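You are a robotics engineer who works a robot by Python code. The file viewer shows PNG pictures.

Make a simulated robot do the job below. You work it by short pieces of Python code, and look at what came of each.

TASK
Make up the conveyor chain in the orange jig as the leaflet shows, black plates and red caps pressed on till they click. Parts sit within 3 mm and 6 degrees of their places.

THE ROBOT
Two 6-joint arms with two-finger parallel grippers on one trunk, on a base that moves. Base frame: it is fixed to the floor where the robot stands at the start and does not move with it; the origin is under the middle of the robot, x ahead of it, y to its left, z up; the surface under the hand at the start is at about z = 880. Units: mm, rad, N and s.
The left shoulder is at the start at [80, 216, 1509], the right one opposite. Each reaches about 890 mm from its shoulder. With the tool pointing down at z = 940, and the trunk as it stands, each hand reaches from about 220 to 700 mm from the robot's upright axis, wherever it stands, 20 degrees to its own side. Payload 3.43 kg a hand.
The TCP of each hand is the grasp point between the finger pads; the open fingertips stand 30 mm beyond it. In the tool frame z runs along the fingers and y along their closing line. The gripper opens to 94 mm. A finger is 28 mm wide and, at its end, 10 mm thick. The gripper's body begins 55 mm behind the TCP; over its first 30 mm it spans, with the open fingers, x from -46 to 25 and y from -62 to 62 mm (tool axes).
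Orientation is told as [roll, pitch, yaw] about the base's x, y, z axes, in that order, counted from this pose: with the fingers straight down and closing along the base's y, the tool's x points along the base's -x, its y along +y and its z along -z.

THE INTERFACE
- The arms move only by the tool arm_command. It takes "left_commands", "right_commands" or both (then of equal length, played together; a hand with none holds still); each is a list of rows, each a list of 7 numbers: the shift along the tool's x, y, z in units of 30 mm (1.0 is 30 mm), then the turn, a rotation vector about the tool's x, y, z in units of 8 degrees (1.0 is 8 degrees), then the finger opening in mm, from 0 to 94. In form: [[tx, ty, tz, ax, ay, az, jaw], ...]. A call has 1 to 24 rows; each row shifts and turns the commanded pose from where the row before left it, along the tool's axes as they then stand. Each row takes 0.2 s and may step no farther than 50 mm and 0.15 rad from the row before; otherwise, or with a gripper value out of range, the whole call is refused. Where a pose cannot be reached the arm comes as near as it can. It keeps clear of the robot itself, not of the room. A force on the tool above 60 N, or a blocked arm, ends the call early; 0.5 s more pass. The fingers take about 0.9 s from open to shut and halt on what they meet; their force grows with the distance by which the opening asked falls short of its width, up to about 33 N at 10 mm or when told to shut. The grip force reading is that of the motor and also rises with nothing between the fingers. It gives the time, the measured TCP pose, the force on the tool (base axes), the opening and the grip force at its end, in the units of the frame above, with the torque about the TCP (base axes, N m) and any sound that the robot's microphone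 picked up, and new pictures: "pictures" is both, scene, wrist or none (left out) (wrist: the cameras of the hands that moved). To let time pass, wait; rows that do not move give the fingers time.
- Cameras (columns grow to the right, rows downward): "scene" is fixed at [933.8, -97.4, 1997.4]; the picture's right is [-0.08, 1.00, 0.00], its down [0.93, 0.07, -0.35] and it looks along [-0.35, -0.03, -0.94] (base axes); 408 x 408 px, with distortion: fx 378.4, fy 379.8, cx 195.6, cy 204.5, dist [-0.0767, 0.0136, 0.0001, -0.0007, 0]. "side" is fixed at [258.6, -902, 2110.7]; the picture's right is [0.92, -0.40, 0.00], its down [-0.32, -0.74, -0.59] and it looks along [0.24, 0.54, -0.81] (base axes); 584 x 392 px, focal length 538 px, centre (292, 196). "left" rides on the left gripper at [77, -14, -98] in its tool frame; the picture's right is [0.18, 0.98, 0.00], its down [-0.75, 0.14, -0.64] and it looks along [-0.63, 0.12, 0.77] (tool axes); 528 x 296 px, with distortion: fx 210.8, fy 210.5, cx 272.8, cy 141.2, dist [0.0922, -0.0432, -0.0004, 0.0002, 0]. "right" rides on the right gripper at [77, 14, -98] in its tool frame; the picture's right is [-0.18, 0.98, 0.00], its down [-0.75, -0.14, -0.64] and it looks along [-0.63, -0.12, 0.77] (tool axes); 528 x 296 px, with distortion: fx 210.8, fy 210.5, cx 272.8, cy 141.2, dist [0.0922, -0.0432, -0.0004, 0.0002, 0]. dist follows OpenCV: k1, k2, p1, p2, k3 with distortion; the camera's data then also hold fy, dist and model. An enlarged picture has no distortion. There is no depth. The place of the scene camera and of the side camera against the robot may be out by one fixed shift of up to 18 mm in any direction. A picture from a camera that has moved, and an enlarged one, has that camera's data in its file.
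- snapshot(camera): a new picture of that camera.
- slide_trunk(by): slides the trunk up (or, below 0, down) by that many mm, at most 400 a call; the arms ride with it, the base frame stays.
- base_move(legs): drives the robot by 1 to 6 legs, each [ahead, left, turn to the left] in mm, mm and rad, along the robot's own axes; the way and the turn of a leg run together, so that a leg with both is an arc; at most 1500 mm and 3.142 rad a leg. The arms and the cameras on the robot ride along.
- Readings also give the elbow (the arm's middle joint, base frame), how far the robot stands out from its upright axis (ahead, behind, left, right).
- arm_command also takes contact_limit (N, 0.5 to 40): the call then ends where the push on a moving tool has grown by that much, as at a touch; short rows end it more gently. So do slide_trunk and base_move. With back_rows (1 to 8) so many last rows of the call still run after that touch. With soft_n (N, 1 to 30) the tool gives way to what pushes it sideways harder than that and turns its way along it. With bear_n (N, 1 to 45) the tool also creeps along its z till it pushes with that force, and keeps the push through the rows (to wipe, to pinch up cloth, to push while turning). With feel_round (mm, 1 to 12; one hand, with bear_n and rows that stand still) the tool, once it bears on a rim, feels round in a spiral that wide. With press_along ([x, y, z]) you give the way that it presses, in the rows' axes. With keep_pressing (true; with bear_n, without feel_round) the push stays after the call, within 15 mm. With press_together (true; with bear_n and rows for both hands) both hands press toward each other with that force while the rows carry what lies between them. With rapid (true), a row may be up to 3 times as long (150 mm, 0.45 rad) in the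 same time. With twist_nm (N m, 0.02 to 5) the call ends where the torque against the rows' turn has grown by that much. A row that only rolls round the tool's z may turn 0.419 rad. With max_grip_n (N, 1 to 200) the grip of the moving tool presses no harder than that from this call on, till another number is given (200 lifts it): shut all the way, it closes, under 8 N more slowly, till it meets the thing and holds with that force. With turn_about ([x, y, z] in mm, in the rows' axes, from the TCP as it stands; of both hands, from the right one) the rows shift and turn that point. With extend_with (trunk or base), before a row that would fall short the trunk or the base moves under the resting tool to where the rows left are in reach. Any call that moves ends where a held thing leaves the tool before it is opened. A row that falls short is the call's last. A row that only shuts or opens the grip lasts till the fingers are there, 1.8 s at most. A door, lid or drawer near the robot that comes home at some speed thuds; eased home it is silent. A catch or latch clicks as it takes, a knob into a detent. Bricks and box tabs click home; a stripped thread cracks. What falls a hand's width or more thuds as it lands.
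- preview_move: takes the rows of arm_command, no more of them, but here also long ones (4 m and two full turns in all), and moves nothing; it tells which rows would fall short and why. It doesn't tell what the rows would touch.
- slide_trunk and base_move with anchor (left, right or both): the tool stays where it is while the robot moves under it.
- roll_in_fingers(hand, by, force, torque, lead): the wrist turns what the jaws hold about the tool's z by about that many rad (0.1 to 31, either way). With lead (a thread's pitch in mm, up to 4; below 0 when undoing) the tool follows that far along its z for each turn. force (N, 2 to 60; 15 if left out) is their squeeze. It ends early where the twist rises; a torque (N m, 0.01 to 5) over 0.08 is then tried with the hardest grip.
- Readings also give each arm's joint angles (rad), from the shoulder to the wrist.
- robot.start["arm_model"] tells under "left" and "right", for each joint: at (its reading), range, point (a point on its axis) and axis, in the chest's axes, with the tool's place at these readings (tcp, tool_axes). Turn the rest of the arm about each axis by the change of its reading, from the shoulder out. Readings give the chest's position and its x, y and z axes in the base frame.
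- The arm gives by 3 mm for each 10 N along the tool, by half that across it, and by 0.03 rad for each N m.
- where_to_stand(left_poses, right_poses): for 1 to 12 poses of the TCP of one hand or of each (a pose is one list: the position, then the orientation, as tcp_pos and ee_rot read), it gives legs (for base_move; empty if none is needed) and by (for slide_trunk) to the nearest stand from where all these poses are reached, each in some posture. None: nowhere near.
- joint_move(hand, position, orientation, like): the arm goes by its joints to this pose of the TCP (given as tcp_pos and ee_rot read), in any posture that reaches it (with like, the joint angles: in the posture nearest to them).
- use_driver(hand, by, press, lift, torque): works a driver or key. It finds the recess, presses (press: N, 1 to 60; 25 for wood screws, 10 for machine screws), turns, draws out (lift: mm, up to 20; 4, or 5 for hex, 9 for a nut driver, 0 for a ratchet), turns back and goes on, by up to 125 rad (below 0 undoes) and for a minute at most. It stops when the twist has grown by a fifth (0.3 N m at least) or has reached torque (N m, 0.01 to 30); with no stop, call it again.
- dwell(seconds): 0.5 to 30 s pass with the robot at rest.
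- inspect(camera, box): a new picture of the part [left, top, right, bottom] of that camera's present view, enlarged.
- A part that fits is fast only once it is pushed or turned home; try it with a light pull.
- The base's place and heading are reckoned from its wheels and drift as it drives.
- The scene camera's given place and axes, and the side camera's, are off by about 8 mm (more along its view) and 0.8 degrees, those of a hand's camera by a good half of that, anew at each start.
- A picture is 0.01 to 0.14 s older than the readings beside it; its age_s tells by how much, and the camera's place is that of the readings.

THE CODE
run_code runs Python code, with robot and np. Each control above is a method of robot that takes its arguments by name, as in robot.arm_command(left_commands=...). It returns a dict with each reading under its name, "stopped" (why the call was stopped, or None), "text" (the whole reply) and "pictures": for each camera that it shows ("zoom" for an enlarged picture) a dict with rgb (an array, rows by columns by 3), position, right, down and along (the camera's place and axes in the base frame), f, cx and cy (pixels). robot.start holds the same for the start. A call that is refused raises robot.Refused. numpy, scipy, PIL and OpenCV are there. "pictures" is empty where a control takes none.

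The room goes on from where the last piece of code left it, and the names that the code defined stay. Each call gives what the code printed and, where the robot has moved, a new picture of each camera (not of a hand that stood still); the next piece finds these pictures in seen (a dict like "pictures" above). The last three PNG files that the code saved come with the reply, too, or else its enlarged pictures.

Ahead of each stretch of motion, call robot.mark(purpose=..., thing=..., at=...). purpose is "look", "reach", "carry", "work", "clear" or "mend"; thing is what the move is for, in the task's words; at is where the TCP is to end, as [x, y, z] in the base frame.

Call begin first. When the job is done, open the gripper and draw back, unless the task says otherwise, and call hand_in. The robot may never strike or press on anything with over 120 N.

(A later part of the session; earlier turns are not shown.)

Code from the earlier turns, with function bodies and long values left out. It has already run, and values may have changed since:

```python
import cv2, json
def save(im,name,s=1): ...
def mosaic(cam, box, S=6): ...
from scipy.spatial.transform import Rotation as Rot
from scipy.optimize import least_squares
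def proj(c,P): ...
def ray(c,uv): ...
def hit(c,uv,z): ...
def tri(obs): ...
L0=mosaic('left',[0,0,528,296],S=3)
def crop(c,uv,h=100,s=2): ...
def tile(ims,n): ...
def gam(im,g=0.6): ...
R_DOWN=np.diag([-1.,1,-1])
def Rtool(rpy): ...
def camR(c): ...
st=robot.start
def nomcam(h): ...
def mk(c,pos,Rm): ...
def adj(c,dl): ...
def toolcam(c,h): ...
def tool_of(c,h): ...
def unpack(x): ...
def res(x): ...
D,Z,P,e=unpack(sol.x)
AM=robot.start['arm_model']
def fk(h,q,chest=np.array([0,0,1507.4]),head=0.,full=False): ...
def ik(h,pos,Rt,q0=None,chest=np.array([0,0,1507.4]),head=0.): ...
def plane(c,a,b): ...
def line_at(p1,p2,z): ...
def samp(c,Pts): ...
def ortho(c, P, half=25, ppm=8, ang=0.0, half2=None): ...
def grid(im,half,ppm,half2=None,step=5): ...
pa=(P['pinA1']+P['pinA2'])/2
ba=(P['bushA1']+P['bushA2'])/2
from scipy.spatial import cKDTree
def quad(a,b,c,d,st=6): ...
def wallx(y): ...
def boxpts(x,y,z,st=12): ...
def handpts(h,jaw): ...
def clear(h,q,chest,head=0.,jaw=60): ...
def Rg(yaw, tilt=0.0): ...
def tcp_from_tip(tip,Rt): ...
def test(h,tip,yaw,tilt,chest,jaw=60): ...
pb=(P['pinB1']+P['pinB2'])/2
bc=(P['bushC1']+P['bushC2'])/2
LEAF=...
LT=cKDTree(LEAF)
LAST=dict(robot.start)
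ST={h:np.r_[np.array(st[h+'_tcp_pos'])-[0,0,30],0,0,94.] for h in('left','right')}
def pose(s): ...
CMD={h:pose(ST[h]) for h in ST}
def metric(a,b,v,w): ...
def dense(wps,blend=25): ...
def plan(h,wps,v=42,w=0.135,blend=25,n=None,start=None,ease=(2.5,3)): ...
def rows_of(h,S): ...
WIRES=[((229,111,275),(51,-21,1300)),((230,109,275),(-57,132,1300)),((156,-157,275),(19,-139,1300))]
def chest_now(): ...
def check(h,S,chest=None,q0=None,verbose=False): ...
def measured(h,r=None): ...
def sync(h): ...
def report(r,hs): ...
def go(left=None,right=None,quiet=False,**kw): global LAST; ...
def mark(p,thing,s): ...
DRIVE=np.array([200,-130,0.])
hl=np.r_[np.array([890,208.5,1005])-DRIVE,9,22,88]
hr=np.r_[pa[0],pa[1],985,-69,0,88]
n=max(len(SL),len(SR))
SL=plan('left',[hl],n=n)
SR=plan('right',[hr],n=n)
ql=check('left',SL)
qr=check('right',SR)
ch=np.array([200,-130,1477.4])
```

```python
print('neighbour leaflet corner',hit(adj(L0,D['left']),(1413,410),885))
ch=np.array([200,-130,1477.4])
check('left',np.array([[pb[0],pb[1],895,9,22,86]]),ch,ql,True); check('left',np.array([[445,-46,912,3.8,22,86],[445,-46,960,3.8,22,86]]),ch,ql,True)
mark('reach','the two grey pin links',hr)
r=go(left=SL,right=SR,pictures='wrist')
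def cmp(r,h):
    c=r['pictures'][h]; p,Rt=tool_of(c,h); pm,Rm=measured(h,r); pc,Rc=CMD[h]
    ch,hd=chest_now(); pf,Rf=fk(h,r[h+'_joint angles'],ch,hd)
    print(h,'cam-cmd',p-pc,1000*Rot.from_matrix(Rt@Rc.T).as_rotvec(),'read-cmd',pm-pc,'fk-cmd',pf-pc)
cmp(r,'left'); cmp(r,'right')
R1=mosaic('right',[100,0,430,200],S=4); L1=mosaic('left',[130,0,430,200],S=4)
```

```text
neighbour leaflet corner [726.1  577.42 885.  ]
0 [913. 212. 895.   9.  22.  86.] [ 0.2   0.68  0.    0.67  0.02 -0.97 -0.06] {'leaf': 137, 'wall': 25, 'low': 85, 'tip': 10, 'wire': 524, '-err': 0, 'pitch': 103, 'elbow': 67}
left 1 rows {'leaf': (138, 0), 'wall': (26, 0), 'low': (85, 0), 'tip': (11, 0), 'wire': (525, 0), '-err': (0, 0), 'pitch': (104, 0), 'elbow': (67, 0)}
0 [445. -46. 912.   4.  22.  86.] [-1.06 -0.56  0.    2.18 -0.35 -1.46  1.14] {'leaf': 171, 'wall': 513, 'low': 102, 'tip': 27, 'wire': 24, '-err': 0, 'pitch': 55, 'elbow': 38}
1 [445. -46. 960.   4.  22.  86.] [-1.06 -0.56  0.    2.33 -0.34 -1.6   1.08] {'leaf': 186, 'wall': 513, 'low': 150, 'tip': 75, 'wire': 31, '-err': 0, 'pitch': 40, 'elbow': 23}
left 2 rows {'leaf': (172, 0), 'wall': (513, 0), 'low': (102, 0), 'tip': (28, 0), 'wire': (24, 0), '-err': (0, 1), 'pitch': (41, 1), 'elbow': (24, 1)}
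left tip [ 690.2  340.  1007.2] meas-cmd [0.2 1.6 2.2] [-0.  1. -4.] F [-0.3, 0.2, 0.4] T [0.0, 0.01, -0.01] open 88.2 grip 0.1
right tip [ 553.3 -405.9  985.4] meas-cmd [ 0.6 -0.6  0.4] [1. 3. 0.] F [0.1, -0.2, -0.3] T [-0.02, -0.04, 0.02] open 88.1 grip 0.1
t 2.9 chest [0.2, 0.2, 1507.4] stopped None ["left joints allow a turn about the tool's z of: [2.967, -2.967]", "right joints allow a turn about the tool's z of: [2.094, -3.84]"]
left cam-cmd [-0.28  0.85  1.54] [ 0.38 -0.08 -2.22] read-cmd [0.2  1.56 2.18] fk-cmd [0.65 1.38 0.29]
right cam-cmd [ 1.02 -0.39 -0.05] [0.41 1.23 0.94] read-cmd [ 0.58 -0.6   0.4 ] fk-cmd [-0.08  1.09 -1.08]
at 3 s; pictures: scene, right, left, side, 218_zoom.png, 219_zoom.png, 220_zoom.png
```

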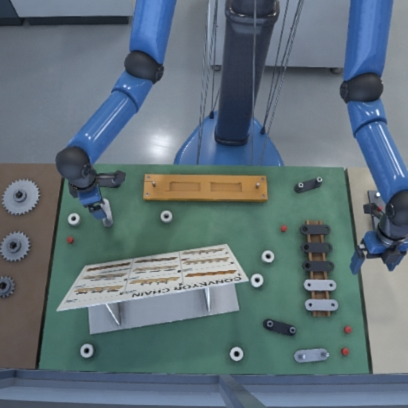

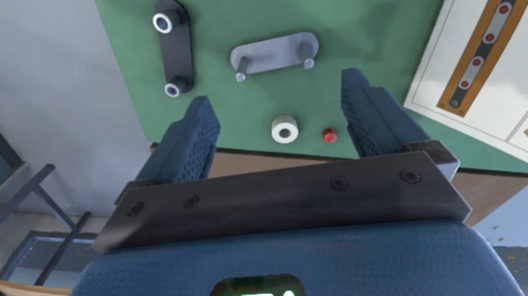

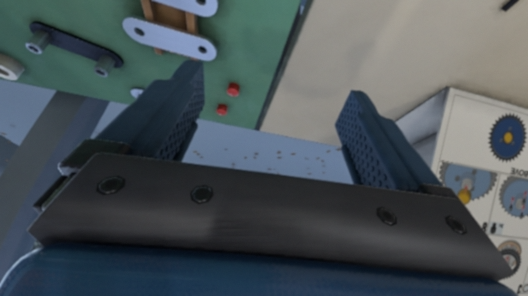

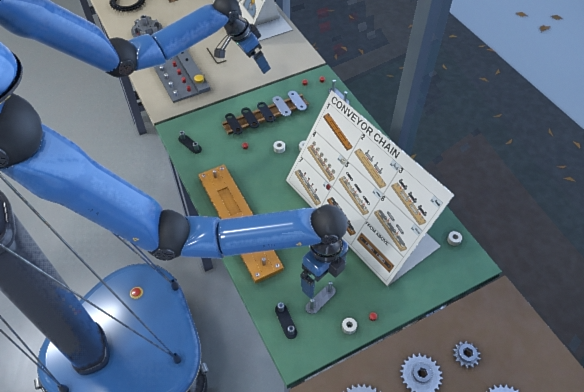

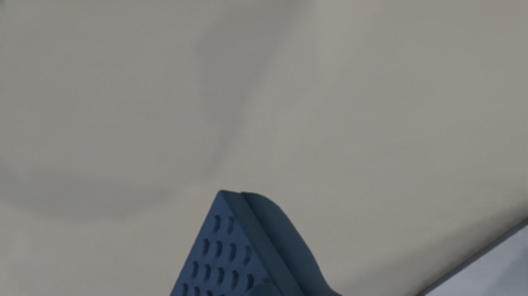

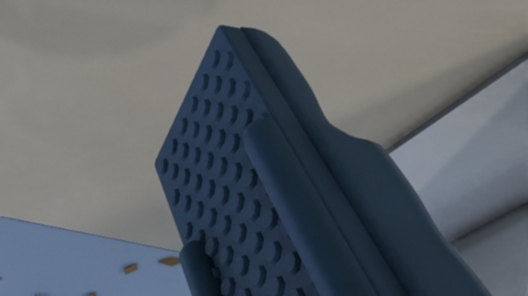

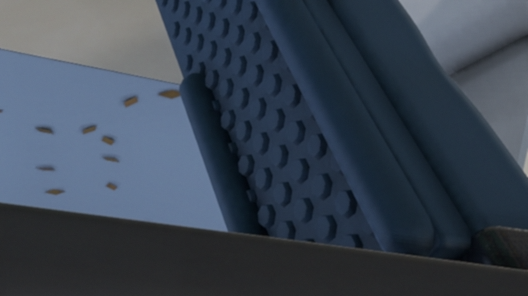

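```python
PITCH=63.3
def circ(c,r,n=60,a0=0,a1=2*np.pi):
    a=np.linspace(a0,a1,n,endpoint=False)+(a1-a0)/n/2
    return np.asarray(c,float)+r*np.stack([np.cos(a),np.sin(a),0*a],1),np.stack([-np.sin(a),np.cos(a),0*a],1)
def seg(a,b,n=30):
    a=np.array(a,float); b=np.array(b,float); return np.linspace(a,b,n),np.tile((b-a)/np.linalg.norm(b-a),(n,1))
def axes(th):  # th (deg) = yaw of hand closing along the link: u along link, v across (away from robot)
    t=np.radians(th); return np.array([-np.sin(t),np.cos(t),0]),np.array([np.cos(t),np.sin(t),0])
def stadium(c,th,R=15,hp=None):
    hp=PITCH/2 if hp is None else hp
    u,v=axes(th); c=np.asarray(c,float); t=np.radians(th)
    return [seg(c-u*hp+v*R,c+u*hp+v*R,40),seg(c+u*hp-v*R,c-u*hp-v*R,40),circ(c+u*hp,R,30,t,t+np.pi),circ(c-u*hp,R,30,t+np.pi,t+2*np.pi)]
def silh(cam,c,r,z0,z1,n=20):
    d=np.asarray(c[:2])-cam['position'][:2]; Ld=np.linalg.norm(d); d/=Ld; pn=np.array([-d[1],d[0]]); sa=min(r/Ld,.99); ca=np.sqrt(1-sa*sa)
    return [seg([*(c[:2]+r*(s*pn*ca-d*sa)),z0],[*(c[:2]+r*(s*pn*ca-d*sa)),z1],n) for s in(1,-1)]
def arc(cam,c,r,near,n=30,w=80):
    d=cam['position'][:2]-np.asarray(c[:2]); a=np.arctan2(d[1],d[0])+(0 if near else np.pi); return circ(c,r,n,a-np.radians(w),a+np.radians(w))
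def visible(cam,Pts,cyl=(),fing=True):
    t=np.linspace(0.3,0.995,260)[None,:,None]; Q=cam['position']+(Pts[:,None,:]-cam['position'])*t
    ok=np.ones(len(Pts),bool)
    for (x,y,r,z0,z1) in cyl:
        ok&=~((np.hypot(Q[...,0]-x,Q[...,1]-y)<r)&(Q[...,2]>z0)&(Q[...,2]<z1)).any(1)
    if fing and 'tool' in cam:
        p,Rt=cam['tool']; T_=(Q-p)@Rt; j=cam['jaw']/2; ay=np.abs(T_[...,1])
        ok&=~((np.abs(T_[...,0])<15)&(ay>j-1)&(ay<j+np.where(T_[...,2]>14,11,18))&(T_[...,2]<30.5)).any(1)
        ok&=~((np.abs(T_[...,0])<26)&(ay<64)&(T_[...,2]<-56.5)).any(1)
    uv=proj(cam,Pts); H,W=cam['rgb'].shape[:2]
    ok&=(uv[:,0]>8)&(uv[:,0]<W-8)&(uv[:,1]>8)&(uv[:,1]<H-8)
    if 'valid' not in cam: cam['valid']=cv2.erode((cam['rgb'].max(2)>0).astype(np.uint8),np.ones((13,13),np.uint8))
    ii=uv.clip(0,[W-1,H-1]).astype(int); ok&=cam['valid'][ii[:,1],ii[:,0]]>0
    return ok
def grads(cam):
    if 'G' not in cam:
        im=cv2.GaussianBlur(255*(cam['rgb'].astype(np.float32)/255)**0.7,(0,0),1.1)
        cam['G']=(cv2.Sobel(im,cv2.CV_32F,1,0,ksize=3)/8,cv2.Sobel(im,cv2.CV_32F,0,1,ksize=3)/8)
    return cam['G']
def gsample(cam,uv,nrm):
    Gx,Gy=grads(cam); mx=(uv[...,0]-.5).astype(np.float32); my=(uv[...,1]-.5).astype(np.float32)
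    gx=cv2.remap(Gx,mx,my,cv2.INTER_LINEAR); gy=cv2.remap(Gy,mx,my,cv2.INTER_LINEAR)
    return np.linalg.norm(gx*nrm[:,None,0,None]+gy*nrm[:,None,1,None],axis=-1)
def fit(cam,model,x0,sig,coarse=25,rngs=(6,4,2.5,2.5),show=True,th_idx=None):
    x0=np.array(x0,float); x=x0.copy(); sig=np.array(sig,float)
    def geom(x):
        cv,cyl=model(x); return np.vstack([a for a,b in cv]),np.vstack([b for a,b in cv]),cyl
    def prep(x):
        Pt,Tg,cyl=geom(x); ok=visible(cam,Pt,cyl); uv=proj(cam,Pt[ok]); t=proj(cam,Pt[ok]+.1*Tg[ok])-uv; t/=np.linalg.norm(t,axis=1)[:,None]
        return ok,uv,np.stack([-t[:,1],t[:,0]],1)
    def solve(x,ok,tgt,nr,w,fs):
        f=lambda y:np.r_[w*((proj(cam,geom(y)[0][ok])-tgt)*nr).sum(1),(y-x0)/sig*3]
        s=least_squares(f,x,loss='cauchy',f_scale=fs); return s.x,s.fun[:len(w)]/np.maximum(w,1e-6)
    if coarse:
        best=None
        for dth in ((0,) if th_idx is None else (-2,-1,0,1,2)):
            y=x.copy()
            if th_idx is not None: y[th_idx]+=dth
            ok,uv,nr=prep(y); g=np.arange(-coarse,coarse+1,1.5); sh=np.stack(np.meshgrid(g,g),-1).reshape(-1,2)
            sc=np.sqrt(gsample(cam,uv[:,None,:]+sh[None],nr)).mean(0)
            if best is None or sc.max()>best[0]: best=(sc.max(),y,sh[sc.argmax()],ok,uv)
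        _,y,sh,ok,uv=best
        s=least_squares(lambda d:(proj(cam,geom(y+np.r_[d,np.zeros(len(y)-2)])[0][ok])-uv-sh).ravel(),[0,0]); x=y+np.r_[s.x,np.zeros(len(y)-2)]
    for rg in rngs:
        ok,uv,nr=prep(x); k=np.arange(-rg,rg+.01,.25)
        g=gsample(cam,uv[:,None,:]+k[None,:,None]*nr[:,None,:],nr); i=(g*np.exp(-.5*(k/rg)**2*.5)).argmax(1)
        gm=g[np.arange(len(i)),i]; w=np.minimum(1,gm/4)*((i>0)&(i<len(k)-1))
        x,rs=solve(x,ok,uv+k[i][:,None]*nr,nr,w,max(.7,rg/4))
    inl=(w>.3)&(np.abs(rs)<1.2)
    info={'n':int(ok.sum()),'inl':round(float(inl.mean()),2),'rms':round(float(np.sqrt(np.mean(rs[inl]**2))),2)}
    cam.setdefault('marks',[]).append((proj(cam,geom(x)[0][ok]),inl))
    return x,info
def view(cam,name='a.png',pad=40,maxw=900,box=None,g=0.6):
    mk_=cam.get('marks',[])
    if box is None:
        al=np.vstack([m[0] for m in mk_]); box=[*(al.min(0)-pad),*(al.max(0)+pad)]
    H,W=cam['rgb'].shape[:2]; x0,y0,x1,y1=[int(v) for v in (max(0,box[0]),max(0,box[1]),min(W,box[2]),min(H,box[3]))]
    s=min(maxw/(x1-x0),maxw*.8/(y1-y0),3)
    im=cv2.resize(gam(cam['rgb'][y0:y1,x0:x1],g),None,fx=s,fy=s,interpolation=cv2.INTER_CUBIC if s>1 else cv2.INTER_AREA)
    for uv,inl in mk_:
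        for p,i in zip(uv,inl): cv2.circle(im,(int(((p[0]-x0)*s-.5)*16),int(((p[1]-y0)*s-.5)*16)),14,(255,255,0) if i else (255,0,255),-1,cv2.LINE_AA,4)
    if name: save(im,name)
    return im
def handcam(c,h,tool=None,jaw=None):
    # calibrated camera; tool=(p,R) overrides the noisy pose in the picture
    p,Rt=tool_of(c,h) if tool is None else tool
    pc,Rc=nomcam(h); d=adj(mk(c,p+Rt@pc,Rt@Rc),D[h]); d['tool']=(p,Rt); d['jaw']=LAST[h+'_opening'] if jaw is None else jaw; d['h']=h
    for k in('marks','G','valid'): d.pop(k,None)
    return d
PINR=4.35; PINH=45.5
def m_pinlink(cam):
    def m(x):
        c=np.array(x[:3]); u,v=axes(x[3]); cv=stadium(c,x[3],x[4]); cyl=[]
        for s in(1,-1):
            p=c+s*u*PITCH/2; cv+=silh(cam,p,x[5],c[2]+3,c[2]+x[6]-3,25); cv+=[arc(cam,p+[0,0,x[6]],x[5]-1.2,False,14,50)]
        for s in(1,-1):
            p=c+s*u*PITCH/2; cyl.append((p[0],p[1],x[5]-.6,c[2],c[2]+x[6]-1))
        return cv,cyl
    return m
BUSHH=25.5
def m_bushlink(cam):
    def m(x):
        c=np.array(x[:3]); u,v=axes(x[3]); cv=stadium(c,x[3],x[4]); cyl=[]
        for s in(1,-1):
            p=c+s*u*PITCH/2; cv+=silh(cam,p,x[5],c[2]+2,c[2]+x[6]-3,15); cv+=[circ(p+[0,0,x[6]],x[7],40)]
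            cyl.append((p[0],p[1],x[5]-.6,c[2],c[2]+x[6]-.6))
        return cv,cyl
    return m
def m_roller(cam):
    def m(x):
        c=np.array(x[:3]); return [circ(c,x[3],90),circ(c,x[4],50),arc(cam,c-[0,0,x[5]],x[3],True,30,60)]+silh(cam,c,x[3],c[2]-x[5]+1,c[2]-1,10),[]
    return m
c=handcam(R1,'right')
print(fit(c,m_pinlink(c),[pa[0],pa[1],883.5,-69,15,4.35,45.5],[9,9,9,5,.5,.5,3],th_idx=3))
print(fit(c,m_bushlink(c),[ba[0],ba[1],883.5,-.6,15,7.3,25.5,4.9],[9,9,9,5,.5,.5,3,.5],th_idx=3))
print(fit(c,m_roller(c),[*P['rolA'],17,7.9,20],[9,9,.5,2,1,3]))
view(c,maxw=1200); print(pa,ba,P['rolA'])
```

```text
(array([ 553.01, -405.96,  885.05,  -68.8 ,   14.97,    4.4 ,   45.43]), {'n': 256, 'inl': 0.92, 'rms': 0.34})
(array([ 452.97, -423.17,  884.44,   -0.64,   14.93,    7.46,   24.11,    4.87]), {'n': 254, 'inl': 0.89, 'rms': 0.37})
(array([ 584.12, -496.14,  899.22,   16.82,    7.87,   17.2 ]), {'n': 190, 'inl': 0.98, 'rms': 0.26})
[ 552.82 -405.3   928.97] [ 452.55 -422.87  909.31] [ 584.04 -496.53  899.22]
at 3 s; pictures: a.png
```

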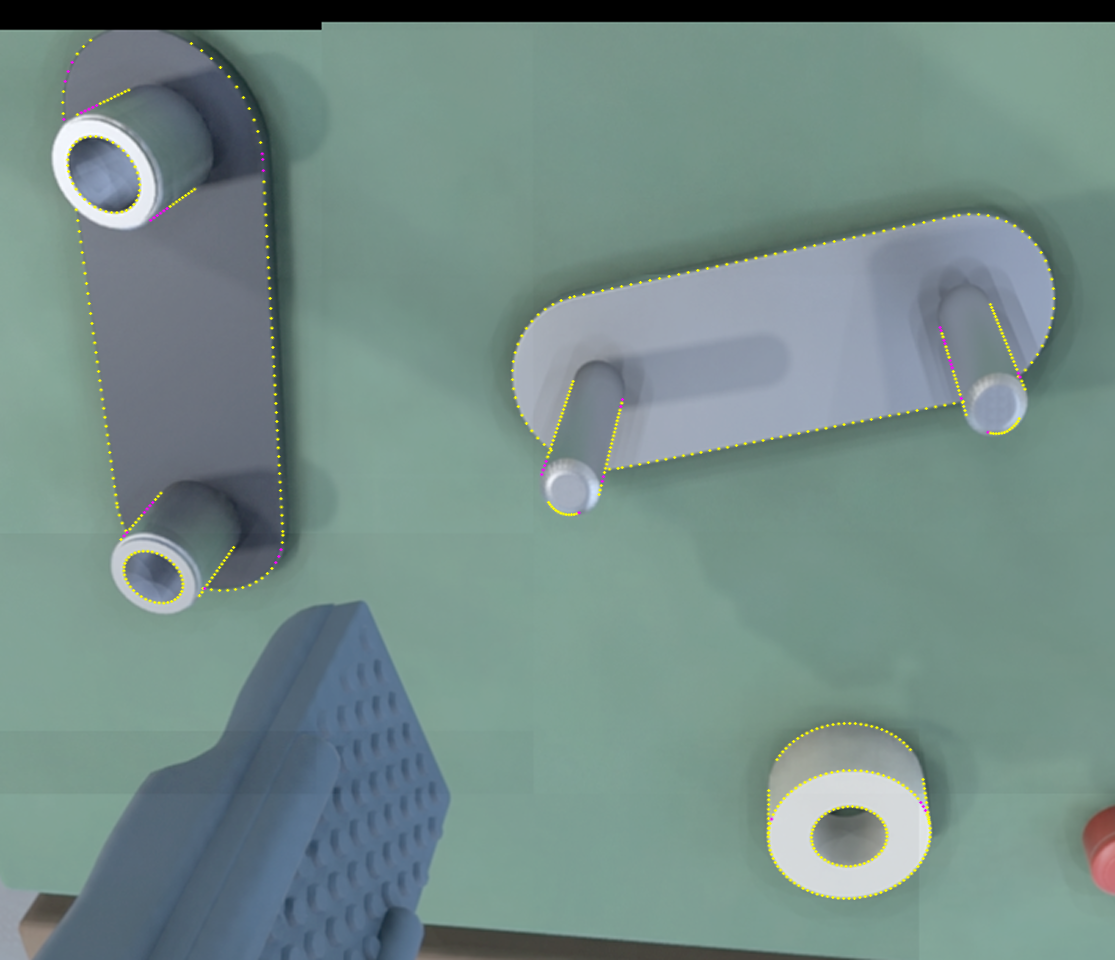

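```python
robot.mark(purpose='reach',thing='the far grey pin link: step up to the table',at=[float(v) for v in pose(hl)[0]+DRIVE])
r=robot.base_move(legs=[[200,-130,0]],anchor='right'); LAST=r
print(r['text'])
save(r['pictures']['scene'],'a.png',0.2)
```

```text
time: 8.2
left_tcp_pos: [885.2, 203.0, 1035.0]
left_ee_rot: [-0.001, -0.383, 0.152]
left_wrist_force: [-0.6, 0.1, -0.9]
left_torque: [0.02, -0.03, 0.03]
left_opening: 88.2
left_gripper_force: 0.0
left_joint angles: [0.208, 0.532, 0.0, 1.185, 0.021, -1.333, -0.054]
left_elbow: [501.5, 125.4, 1217.4]
right_tcp_pos: [556.5, -408.6, 1013.3]
right_ee_rot: [-0.002, 0.002, -1.204]
right_wrist_force: [0.3, 0.6, 0.4]
right_torque: [0.02, -0.01, -0.01]
right_opening: 88.1
right_gripper_force: 0.1
right_joint angles: [0.216, -0.188, 0.0, 2.11, 0.0, -1.923, 0.988]
right_elbow: [253.1, -341.9, 1143.7]
trunk travel left (down, up): [-840.0, 0.0]
robot x, y, heading: [205.1, -132.5, -0.002]
stands out: [711.0, 388.0, 399.0, 380.0]
chest position: [205.4, -132.6, 1508.8]
chest axes: [[1.0, -0.0023, 0.0], [0.0023, 1.0, -0.0004], [0.0, 0.0004, 1.0]]
at 8 s; pictures: scene, right, left, side, a.png
```

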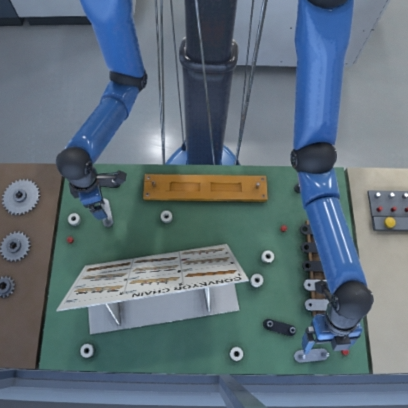

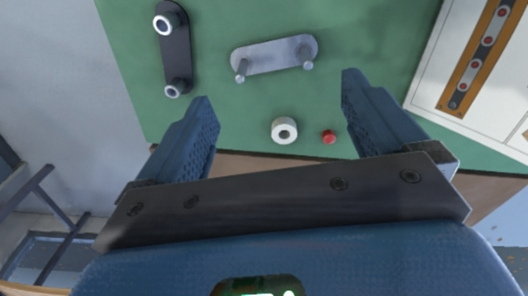

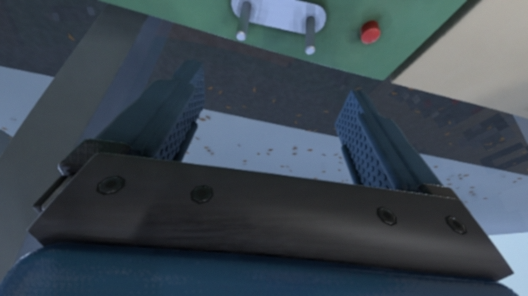

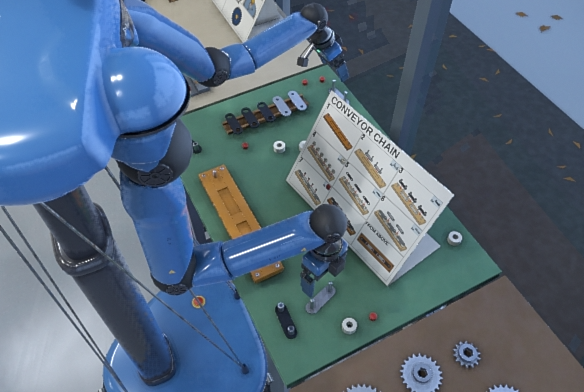

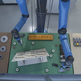

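```python
robot.mark(purpose='reach',thing='the two grey pin links',at=[556.,-408.,984.])
r=robot.slide_trunk(by=-30); LAST=r
R2=mosaic('right',[100,0,430,200],S=4); L2=mosaic('left',[130,0,430,200],S=4)
def avgpose(h,c):
    p1,R1_=tool_of(c,h); p2,R2_=measured(h); 
    print(h,p1,p2,1000*Rot.from_matrix(R1_@R2_.T).as_rotvec())
    return (p1+p2)/2,Rot.from_matrix([R1_,R2_]).mean().as_matrix()
def setcmd(h,p,Rt):
    CMD[h]=(p,Rt); ST[h][:3]=p+30*Rt[:,2]; ST[h][3]=np.degrees(np.arctan2(-Rt[0,1],Rt[1,1]))
for h,cc in(('right',R2),('left',L2)): setcmd(h,*avgpose(h,cc)); print(ST[h])
print(r['chest position'],r['robot x, y, heading'])
c=handcam(R2,'right',CMD['right'])
xa,i=fit(c,m_pinlink(c),[pa[0]+3,pa[1]-3,884.5,-69,15,4.4,45.5],[9,9,9,5,.5,.5,3],th_idx=3); print(xa,i)
print(fit(c,m_roller(c),[*P['rolA']+[3,-3,-1],16.9,7.9,17.5],[9,9,9,.02,1,3]))
c2=handcam(L2,'left',CMD['left'])
xb,i=fit(c2,m_pinlink(c2),[pb[0]+3,pb[1]-3,884.5,9,15,4.4,45.5],[9,9,9,5,.5,.5,3],th_idx=3); print(xb,i,pb)
save(tile([view(c,None,maxw=600),view(c2,None,maxw=600)],2),'a.png')
```

```text
right [ 557.67 -409.8   984.7 ] [ 556.8 -410.   984.4] [-2.91  0.11  2.21]
[ 557.16 -409.91  954.55  -69.04    0.     88.  ]
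left [ 885.15  202.28 1005.57] [ 886.1  203.1 1004.7] [-1.18 -1.25 -0.08]
[896.78 204.4  977.34   8.67  22.    88.  ]
[203.9, -134.4, 1478.3] [205.1, -132.5, -0.002]
[ 555.65 -411.92  884.65  -68.9    14.99    4.46   44.88] {'n': 256, 'inl': 0.93, 'rms': 0.32}
(array([ 586.79, -503.14,  897.61,   16.9 ,    7.91,   17.36]), {'n': 190, 'inl': 0.98, 'rms': 0.22})
[918.46 206.7  885.21   8.68  15.     4.42  44.05] {'n': 256, 'inl': 0.96, 'rms': 0.32} [912.67 212.35 928.97]
at 9 s; pictures: scene, right, left, side, a.png
```

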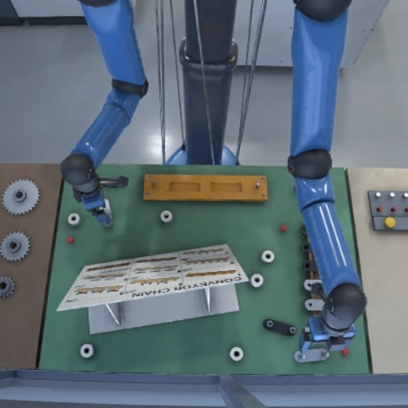

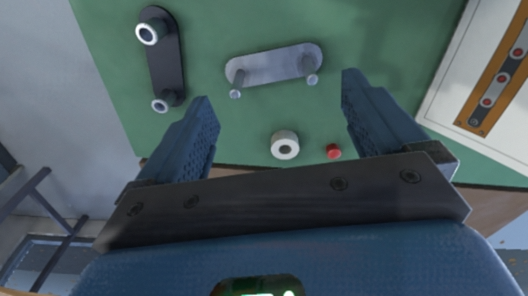

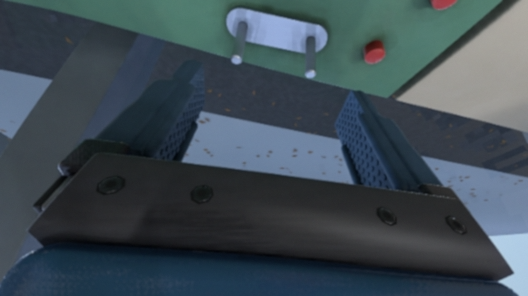

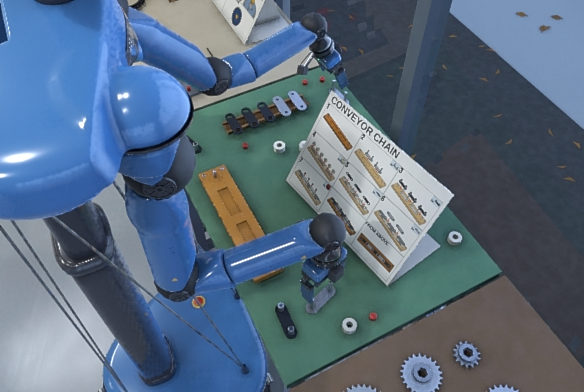

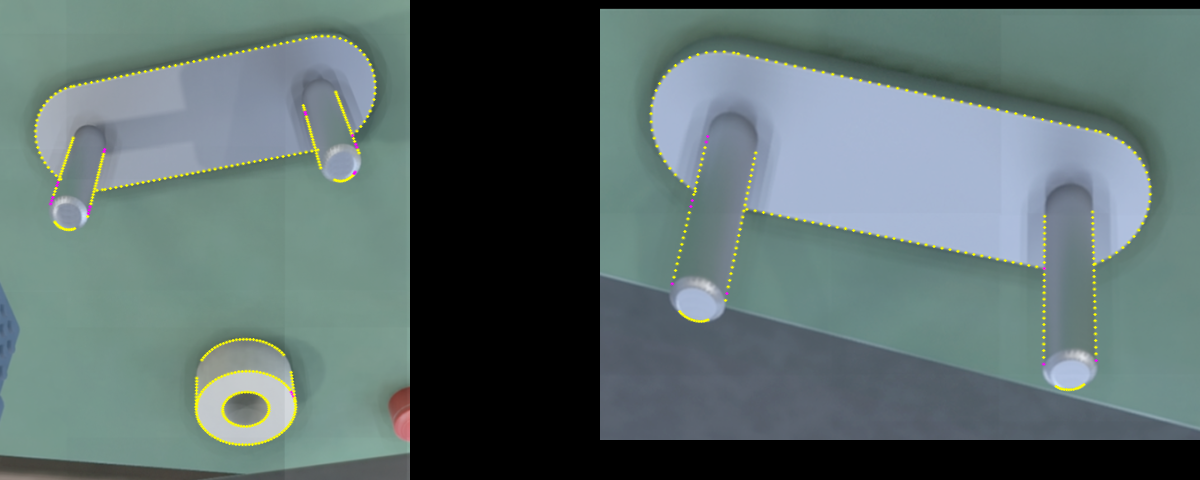

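```python
P_old={k:v.copy() for k,v in P.items()}
th=-0.0035; Rz=Rot.from_euler('z',th).as_matrix(); c0=np.array([733,-96.6,0]); sh=np.array([4.2,-6.0,0])
TF=lambda p:(np.asarray(p,float)-c0)@Rz.T+c0+sh
P={k:TF(v) for k,v in P_old.items()}; LEAF=TF(LEAF); LT=cKDTree(LEAF)
def wallx(y): return 1013.3+(y+526)*(-0.0648)
def tfcam(c): return mk(c,TF(c['position']),Rz@camR(c))
JC=(P['jigpinR']+P['jigpinL'])/2; JC[2]=899.5; JY=3.82+np.degrees(th)
def J(k,z): u,v=axes(JY); p=JC+u*(k-2.5)*PITCH; return np.array([p[0],p[1],z])
print(JC,JY)
def withjaw(s,j): s=np.array(s,float); s[5]=j; return s
g=np.r_[xa[0],xa[1],895,xa[3],0,88]
S=plan('right',[np.r_[g[:2],935,g[3:]],g],v=25,blend=10); check('right',S)
mark('reach','grey pin link',g)
r=go(right=np.vstack([S,withjaw(g,63),withjaw(g,63)]),pictures='wrist')
G1=mosaic('right',[130,0,400,160],S=4)
c=handcam(G1,'right',CMD['right']); x,i=fit(c,m_pinlink(c),xa,[9,9,9,5,.5,.5,3],th_idx=3); print(x,i); view(c,maxw=700)
```

```text
[ 453.33 -114.11  899.5 ] 3.619464771704212
right 5 rows {'leaf': (98, 4), 'wall': (382, 0), 'low': (101, 4), 'tip': (16, 4), 'wire': (256, 4), '-err': (0, 4), 'pitch': (11, 0), 'elbow': (48, 0)}
right tip [ 556.2 -410.1  896.4] meas-cmd [0.7 1.8 1.4] [ 1.  4. -4.] F [-0.5, 0.2, -0.5] T [-0.02, 0.02, -0.02] open 72.0 grip 29.7
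t 11.6 chest [204.3, -134.2, 1478.3] stopped None ["right joints allow a turn about the tool's z of: [1.92, -3.84]"]
[ 556.24 -412.44  884.41  -68.88   14.97    4.46   44.14] {'n': 198, 'inl': 0.93, 'rms': 0.32}
at 12 s; pictures: scene, right, side, a.png
```

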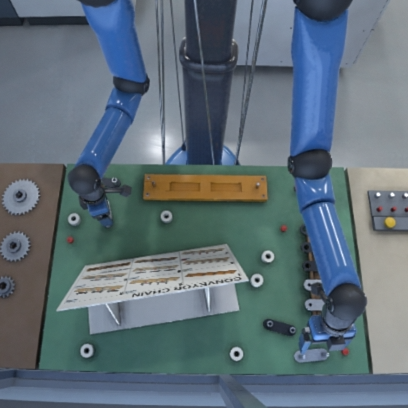

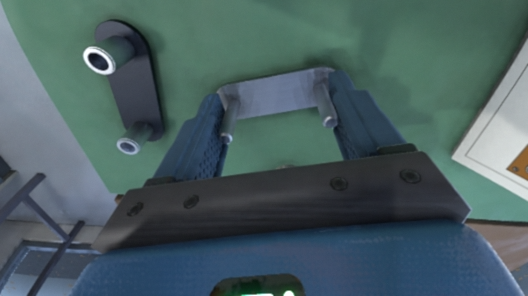

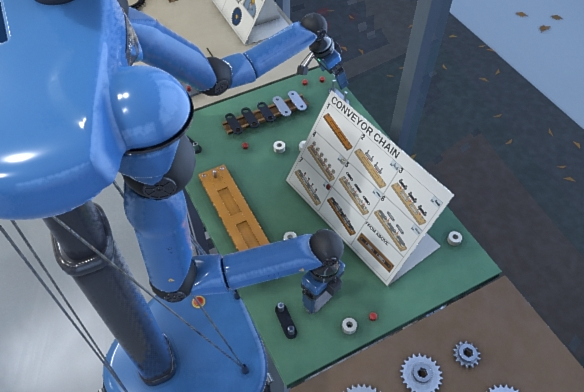

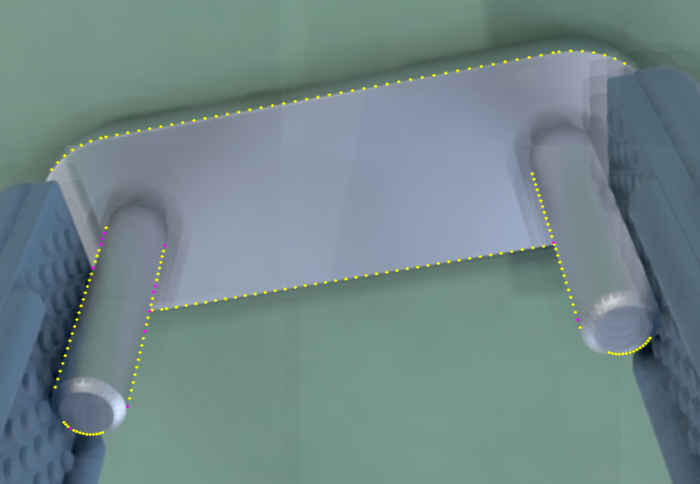

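```python
def m_jig(cam,pockets=(0,1),extra=lambda x:[]):
    def m(x):
        c=np.array(x[:3]); u,v=axes(x[3]); cv=[]; w,l,W=x[4],x[5],x[6]
        for k in pockets:
            pc=c+u*(2*k-1)*PITCH
            cv+=[seg(pc-u*(l-1)+s*v*w,pc+u*(l-1)+s*v*w,40) for s in(1,-1)]+[seg(pc+s*u*l-v*(w-1),pc+s*u*l+v*(w-1),25) for s in(1,-1)]
        cv+=[seg(c-u*185+s*v*W,c+u*185+s*v*W,80) for s in(1,-1)]
        cyl=[]
        for s in(1,-1):
            p=c+s*u*2.5*PITCH; cv+=silh(cam,p,4.4,c[2]+2,c[2]+22,15); cyl.append((p[0],p[1],3.8,c[2],c[2]+26))
        return cv,cyl+extra(x)
    return m
def link_occ(x,top=45,r=5,t=4.5):
    u,v=axes(x[3]); c=np.array(x[:3])
    return [(*(c+u*s)[:2],15.8,c[2]-t-.5,c[2]+.5) for s in np.linspace(-PITCH/2,PITCH/2,9)]+[(*(c+u*s)[:2],r,c[2],c[2]+top) for s in(-PITCH/2,PITCH/2) if top]
def held_pred(x,s0,s1):
    d=s1[3]-s0[3]; p=Rot.from_euler('z',d,degrees=True).apply(np.array(x[:3])-s0[:3])+s1[:3]; y=np.array(x,float); y[:3]=p
    return y,d
xg,sg=x.copy(),ST['right'].copy()
hv=np.r_[J(1.5,923),JY,0,63]
S=plan('right',[np.r_[sg[:2],950,sg[3:]],np.r_[hv[:2],950,hv[3:]],hv],blend=22); check('right',S)
mark('carry','grey pin link into the right pocket',hv)
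r=go(right=S,pictures='wrist'); cmp(r,'right')
H1=mosaic('right',[60,0,480,170],S=4)
c=handcam(H1,'right',CMD['right']); y,d=held_pred(xg,sg,ST['right']); y[3]+=d
xh,i=fit(c,m_pinlink(c),y,[9,9,9,5,.1,.1,3],coarse=10); print('held',xh,i,y)
xj,i=fit(c,m_jig(c,extra=lambda x:link_occ(xh)),[*JC,JY,15.6,47.35,40],[9,9,9,5,.3,.3,.5],th_idx=None); print('jig',xj,i)
view(c,maxw=1400)
```

```text
right 13 rows {'leaf': (115, 0), 'wall': (383, 0), 'low': (117, 0), 'tip': (32, 0), 'wire': (61, 12), '-err': (0, 12), 'pitch': (11, 2), 'elbow': (35, 8)}
right tip [ 458.  -176.7  923. ] meas-cmd [0.6 0.5 0. ] [ 3. -3.  2.] F [0.2, 0.6, -1.7] T [-0.02, 0.02, 0.0] open 72.0 grip 29.6
t 14.7 chest [204.3, -134.5, 1478.3] stopped None ["right joints allow a turn about the tool's z of: [2.269, -3.665]"]
right cam-cmd [ 2.73 -0.43  0.33] [ 0.13 -1.82  2.71] read-cmd [0.58 0.48 0.  ] fk-cmd [ 0.48 -0.12  0.56]
held [ 458.   -176.9   912.46    3.74   14.97    4.46   44.08] {'n': 199, 'inl': 0.95, 'rms': 0.34} [ 457.99 -176.87  912.41    3.64   14.97    4.46   44.14]
jig [ 450.52 -114.93  899.17    3.57   15.56   47.44   39.57] {'n': 245, 'inl': 0.91, 'rms': 0.35}
at 15 s; pictures: scene, right, side, a.png
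```

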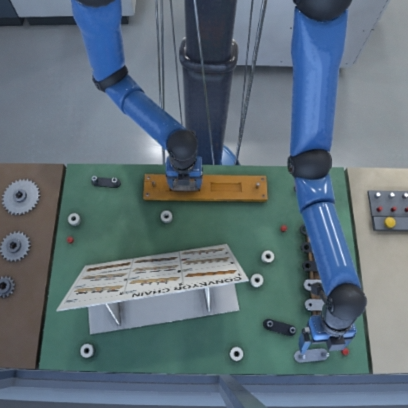

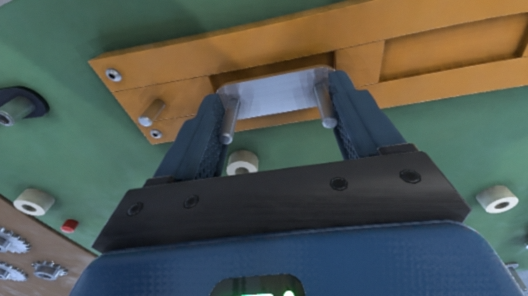

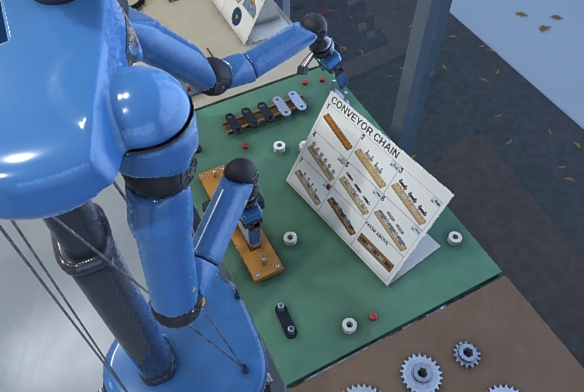

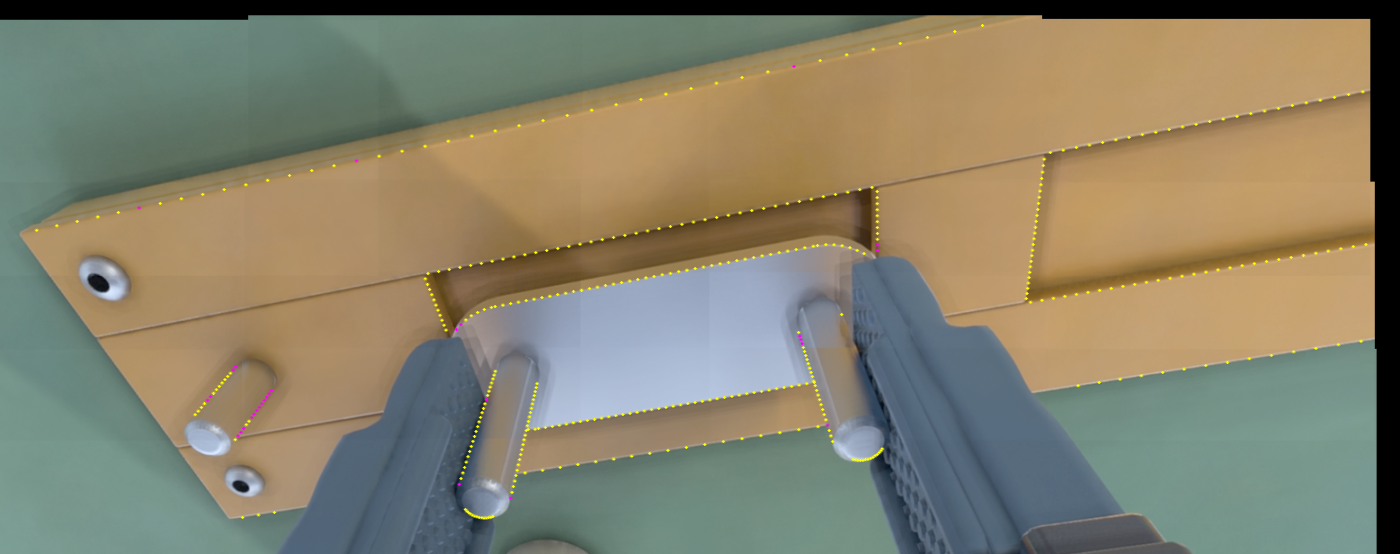

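```python
def corr(h,xh,tgt,tyaw,dz):
    # new hand state that puts the held part (pose xh) at tgt (xy) with yaw tyaw, lowered by dz
    s=ST[h].copy(); d=0 if tyaw is None else tyaw-xh[3]
    off=Rot.from_euler('z',d,degrees=True).apply(np.array(xh[:3])-s[:3])
    s[:2]=np.array(tgt[:2])-off[:2]; s[2]-=dz; s[3]+=d; return s
def pocket(xj,k): u,v=axes(xj[3]); return np.array(xj[:3])+u*(2*k-1)*PITCH
s1=corr('right',xh,pocket(xj,0),xj[3],6.5); s0=ST['right'].copy()
r=go(right=plan('right',[s1],n=2),pictures='wrist'); cmp(r,'right')
H2=mosaic('right',[60,0,480,170],S=4)
c=handcam(H2,'right',CMD['right']); y,d=held_pred(xh,s0,ST['right']); y[3]+=d
xh,i=fit(c,m_pinlink(c),y,[9,9,9,5,.1,.1,3],coarse=6); print('held',xh,i)
xj,i=fit(c,m_jig(c,extra=lambda x:link_occ(xh)),xj,[9,9,9,5,.3,.3,.5],coarse=10); print('jig',xj,i,pocket(xj,0)-xh[:3])
view(c,maxw=700,box=[450,200,1150,600])
```

```text
right tip [ 452.4 -177.8  918.3] meas-cmd [-1.5  0.6  1.8] [ 3. -3.  5.] F [-0.4, 0.5, -1.1] T [0.0, -0.01, 0.01] open 72.0 grip 29.5
t 15.5 chest [204.3, -134.3, 1478.3] stopped None ["right joints allow a turn about the tool's z of: [2.269, -3.665]"]
right cam-cmd [0.37 0.59 1.2 ] [ 2.22 -2.74  5.92] read-cmd [-1.47  0.58  1.8 ] fk-cmd [-1.05  0.33  1.43]
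held [ 454.45 -178.11  905.98    3.55   14.96    4.46   44.07] {'n': 198, 'inl': 0.96, 'rms': 0.34}
jig [ 451.8  -115.99  898.03    3.44   15.54   46.89   39.53] {'n': 221, 'inl': 0.94, 'rms': 0.35} [ 1.16 -1.06 -7.94]
at 15 s; pictures: scene, right, side, a.png
```

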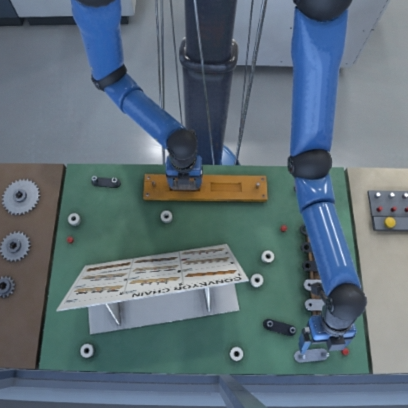

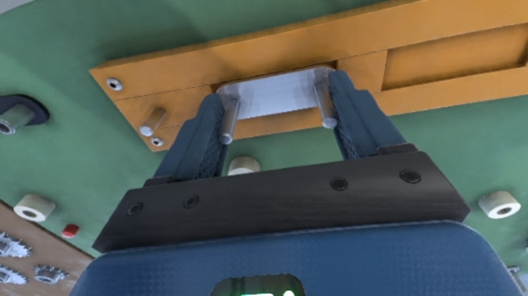

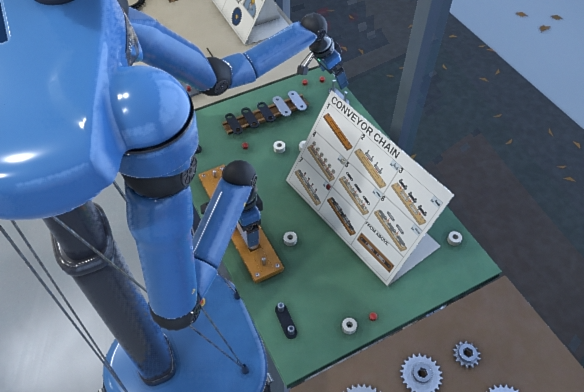

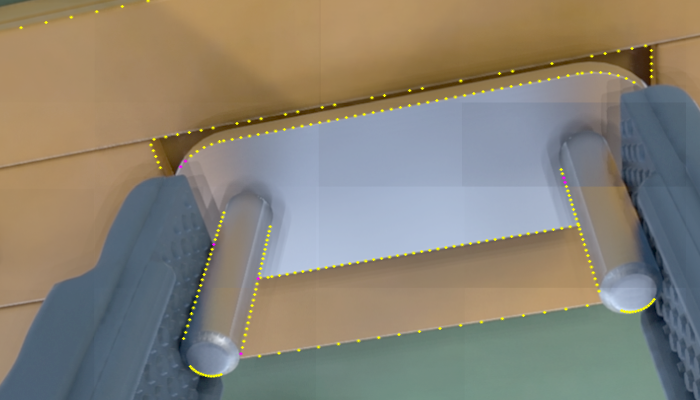

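```python
JD=[15.58,47.4,39.55]
c=handcam(H2,'right',CMD['right'])
xj,i=fit(c,m_jig(c,extra=lambda x:link_occ(xh)),[*xj[:4],*JD],[9,9,9,5,.01,.01,.01],coarse=0); print('jig',xj,i,pocket(xj,0)-xh[:3])
def jerr(h):
    ch,hd=chest_now(); q,e_=ik(h,*CMD[h],LAST[h+'_joint angles'],ch,hd); print(h,'joint err mrad',(1000*(np.array(LAST[h+'_joint angles'])-q)).round(1),'q',q.round(3))
jerr('right'); jerr('left')
pc=pocket(xj,0)
im=grid(gam(ortho(c,pc,25,10,np.radians(xj[3]),60)),25,10,60)
for s in(1,-1):
    cv2.line(im,(0,int((25+s*15.58)*10)),(60,int((25+s*15.58)*10)),(255,0,0),1); cv2.line(im,(int((60+s*47.4)*10),30),(int((60+s*47.4)*10),80),(255,0,0),1)
save(im,'a.png')
```

```text
jig [ 451.8  -115.45  897.99    3.43   15.58   47.4    39.55] {'n': 222, 'inl': 0.94, 'rms': 0.41} [ 1.14 -0.53 -7.99]
right joint err mrad [-4.4 -2.3  0.   6.3 -0.3 -1.8 -1.3] q [-0.79 -0.31  0.    2.09  0.   -1.78  0.73]
left joint err mrad [-0.6 -3.4  0.   4.5  0.  -1.8  2. ] q [ 0.21  0.54  0.    1.18  0.02 -1.33 -0.06]
at 15 s; pictures: a.png
```

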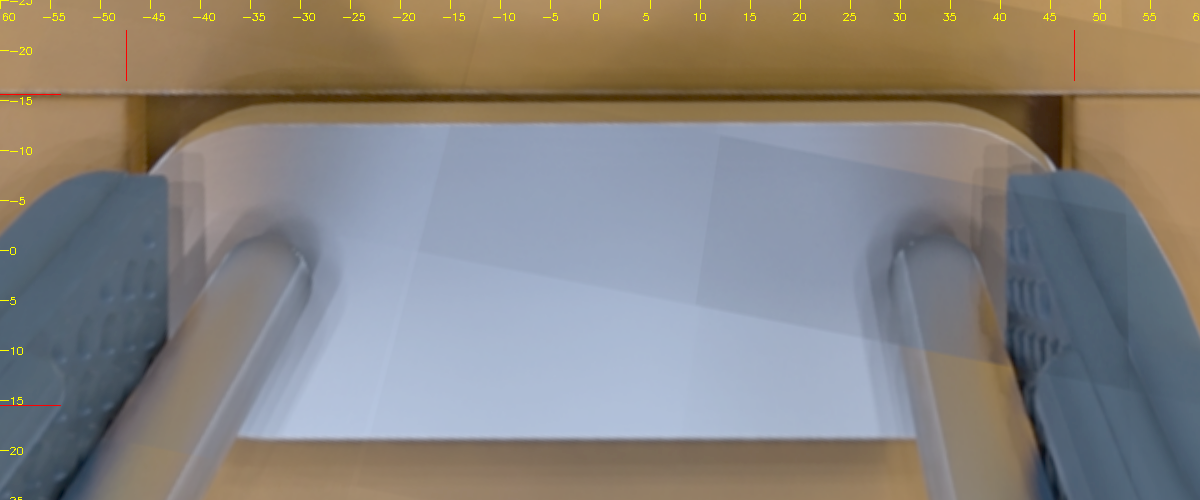

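```python
def meas_pin(h,xh,xj,k,s0,box):
    Hm=mosaic(h,box,S=4)
    c=handcam(Hm,h,CMD[h]); y,d=held_pred(xh,s0,ST[h]); y[3]+=d
    xh,i1=fit(c,m_pinlink(c),y,[9,9,9,5,.1,.1,3],coarse=6)
    xj,i2=fit(c,m_jig(c,extra=lambda x:link_occ(xh)),[*xj[:4],*JD],[9,9,9,5,.01,.01,.01],coarse=14)
    print('held',xh[:4],i1,'jig',xj[:4],i2,'off',pocket(xj,k)-xh[:3],round(xj[3]-xh[3],2)); return xh,xj,c
s0=ST['right'].copy(); s1=corr('right',xh,pocket(xj,0),xj[3],1.8)
r=go(right=plan('right',[s1],n=2),pictures='none'); jerr('right')
xh,xj,c=meas_pin('right',xh,xj,0,s0,[60,0,480,170])
off=pocket(xj,0)-xh[:3]
if np.abs(off[:2]).max()<0.5:
    s1=corr('right',xh,pocket(xj,0),None,-off[2]+2.0); s0=ST['right'].copy()
    r=go(right=plan('right',[s1],n=4,ease=(1,1)),contact_limit=5,pictures='none'); jerr('right')
    xh,xj,c=meas_pin('right',xh,xj,0,s0,[60,0,480,170])
view(c,maxw=700,box=[450,200,1150,600])
```

```text
right tip [ 453.7 -177.9  915.9] meas-cmd [-1.2  1.   1.2] [ 3. -1. -1.] F [-0.7, 0.7, -1.2] T [0.01, -0.02, -0.01] open 72.0 grip 29.9
t 16.0 chest [204.3, -134.3, 1478.3] stopped None ["right joints allow a turn about the tool's z of: [2.269, -3.665]"]
right joint err mrad [-4.2 -3.1  0.   7.5 -0.3 -0.3  4.5] q [-0.79 -0.31  0.    2.08  0.   -1.77  0.73]
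held [ 455.56 -178.63  904.21    3.44] {'n': 198, 'inl': 0.96, 'rms': 0.33} jig [ 452.06 -114.98  898.32    3.64] {'n': 207, 'inl': 0.93, 'rms': 0.36} off [ 0.52  0.48 -5.89] 0.2
at 16 s; pictures: scene, side, a.png
```

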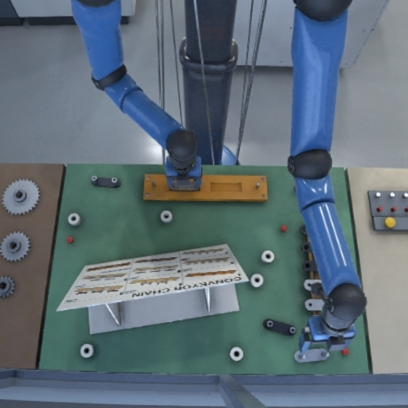

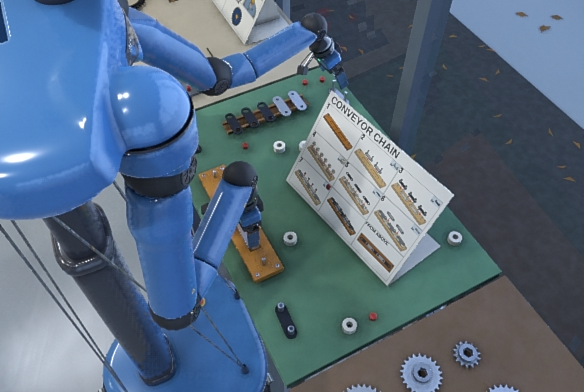

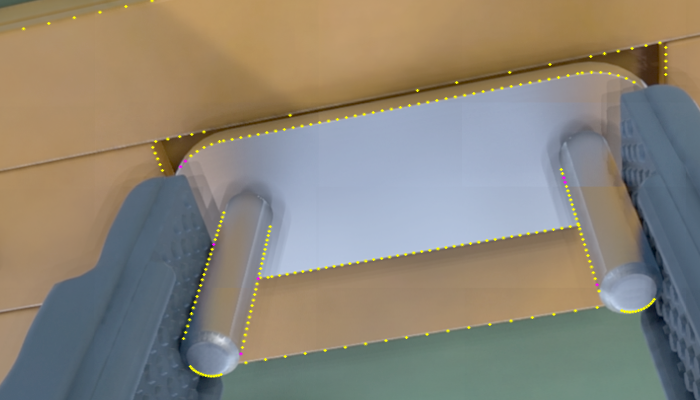

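```python
s0=ST['right'].copy(); s1=s0+[0.5,0.25,-1.2,0,0,0]; s2=s1+[0,0,-6.5,0,0,0]
r=go(right=np.vstack([s1,np.linspace(s1,s2,4)[1:]]),contact_limit=5,pictures='none'); jerr('right')
if r['stopped']: sync('right')
xh,xj,c=meas_pin('right',xh,xj,0,s0,[60,0,480,170])
view(c,maxw=700,box=[450,200,1150,600])
```

```text
right tip [ 454.2 -177.   913.7] meas-cmd [-1.2  1.7  6.7] [ 3. -1. -3.] F [0.1, -0.5, -1.2] T [0.0, -0.01, 0.0] open 72.0 grip 29.6
t 17.1 chest [206.2, -133.8, 1479.1] stopped stopped in row 3 (right hand): the force on the tool changed by as much as was asked; the commanded pose now lies on the row's line, as far along as the tool got ["right joints allow a turn about the tool's z of: [2.269, -3.665]", "stopped in row 3 (right hand): the force on the tool changed by as much as was asked; the commanded pose now lies on the row's line, as far along as the tool got"]
right joint err mrad [ -1.8   4.    0.   24.3  -0.3 -27.2   3.1] q [-0.79 -0.32  0.    2.06  0.   -1.75  0.73]
held [ 454.89 -176.66  903.21    3.17] {'n': 199, 'inl': 0.96, 'rms': 0.39} jig [ 450.88 -113.67  898.61    3.58] {'n': 227, 'inl': 0.93, 'rms': 0.4} off [-0.06 -0.19 -4.6 ] 0.41
at 17 s; pictures: scene, side, a.png
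```

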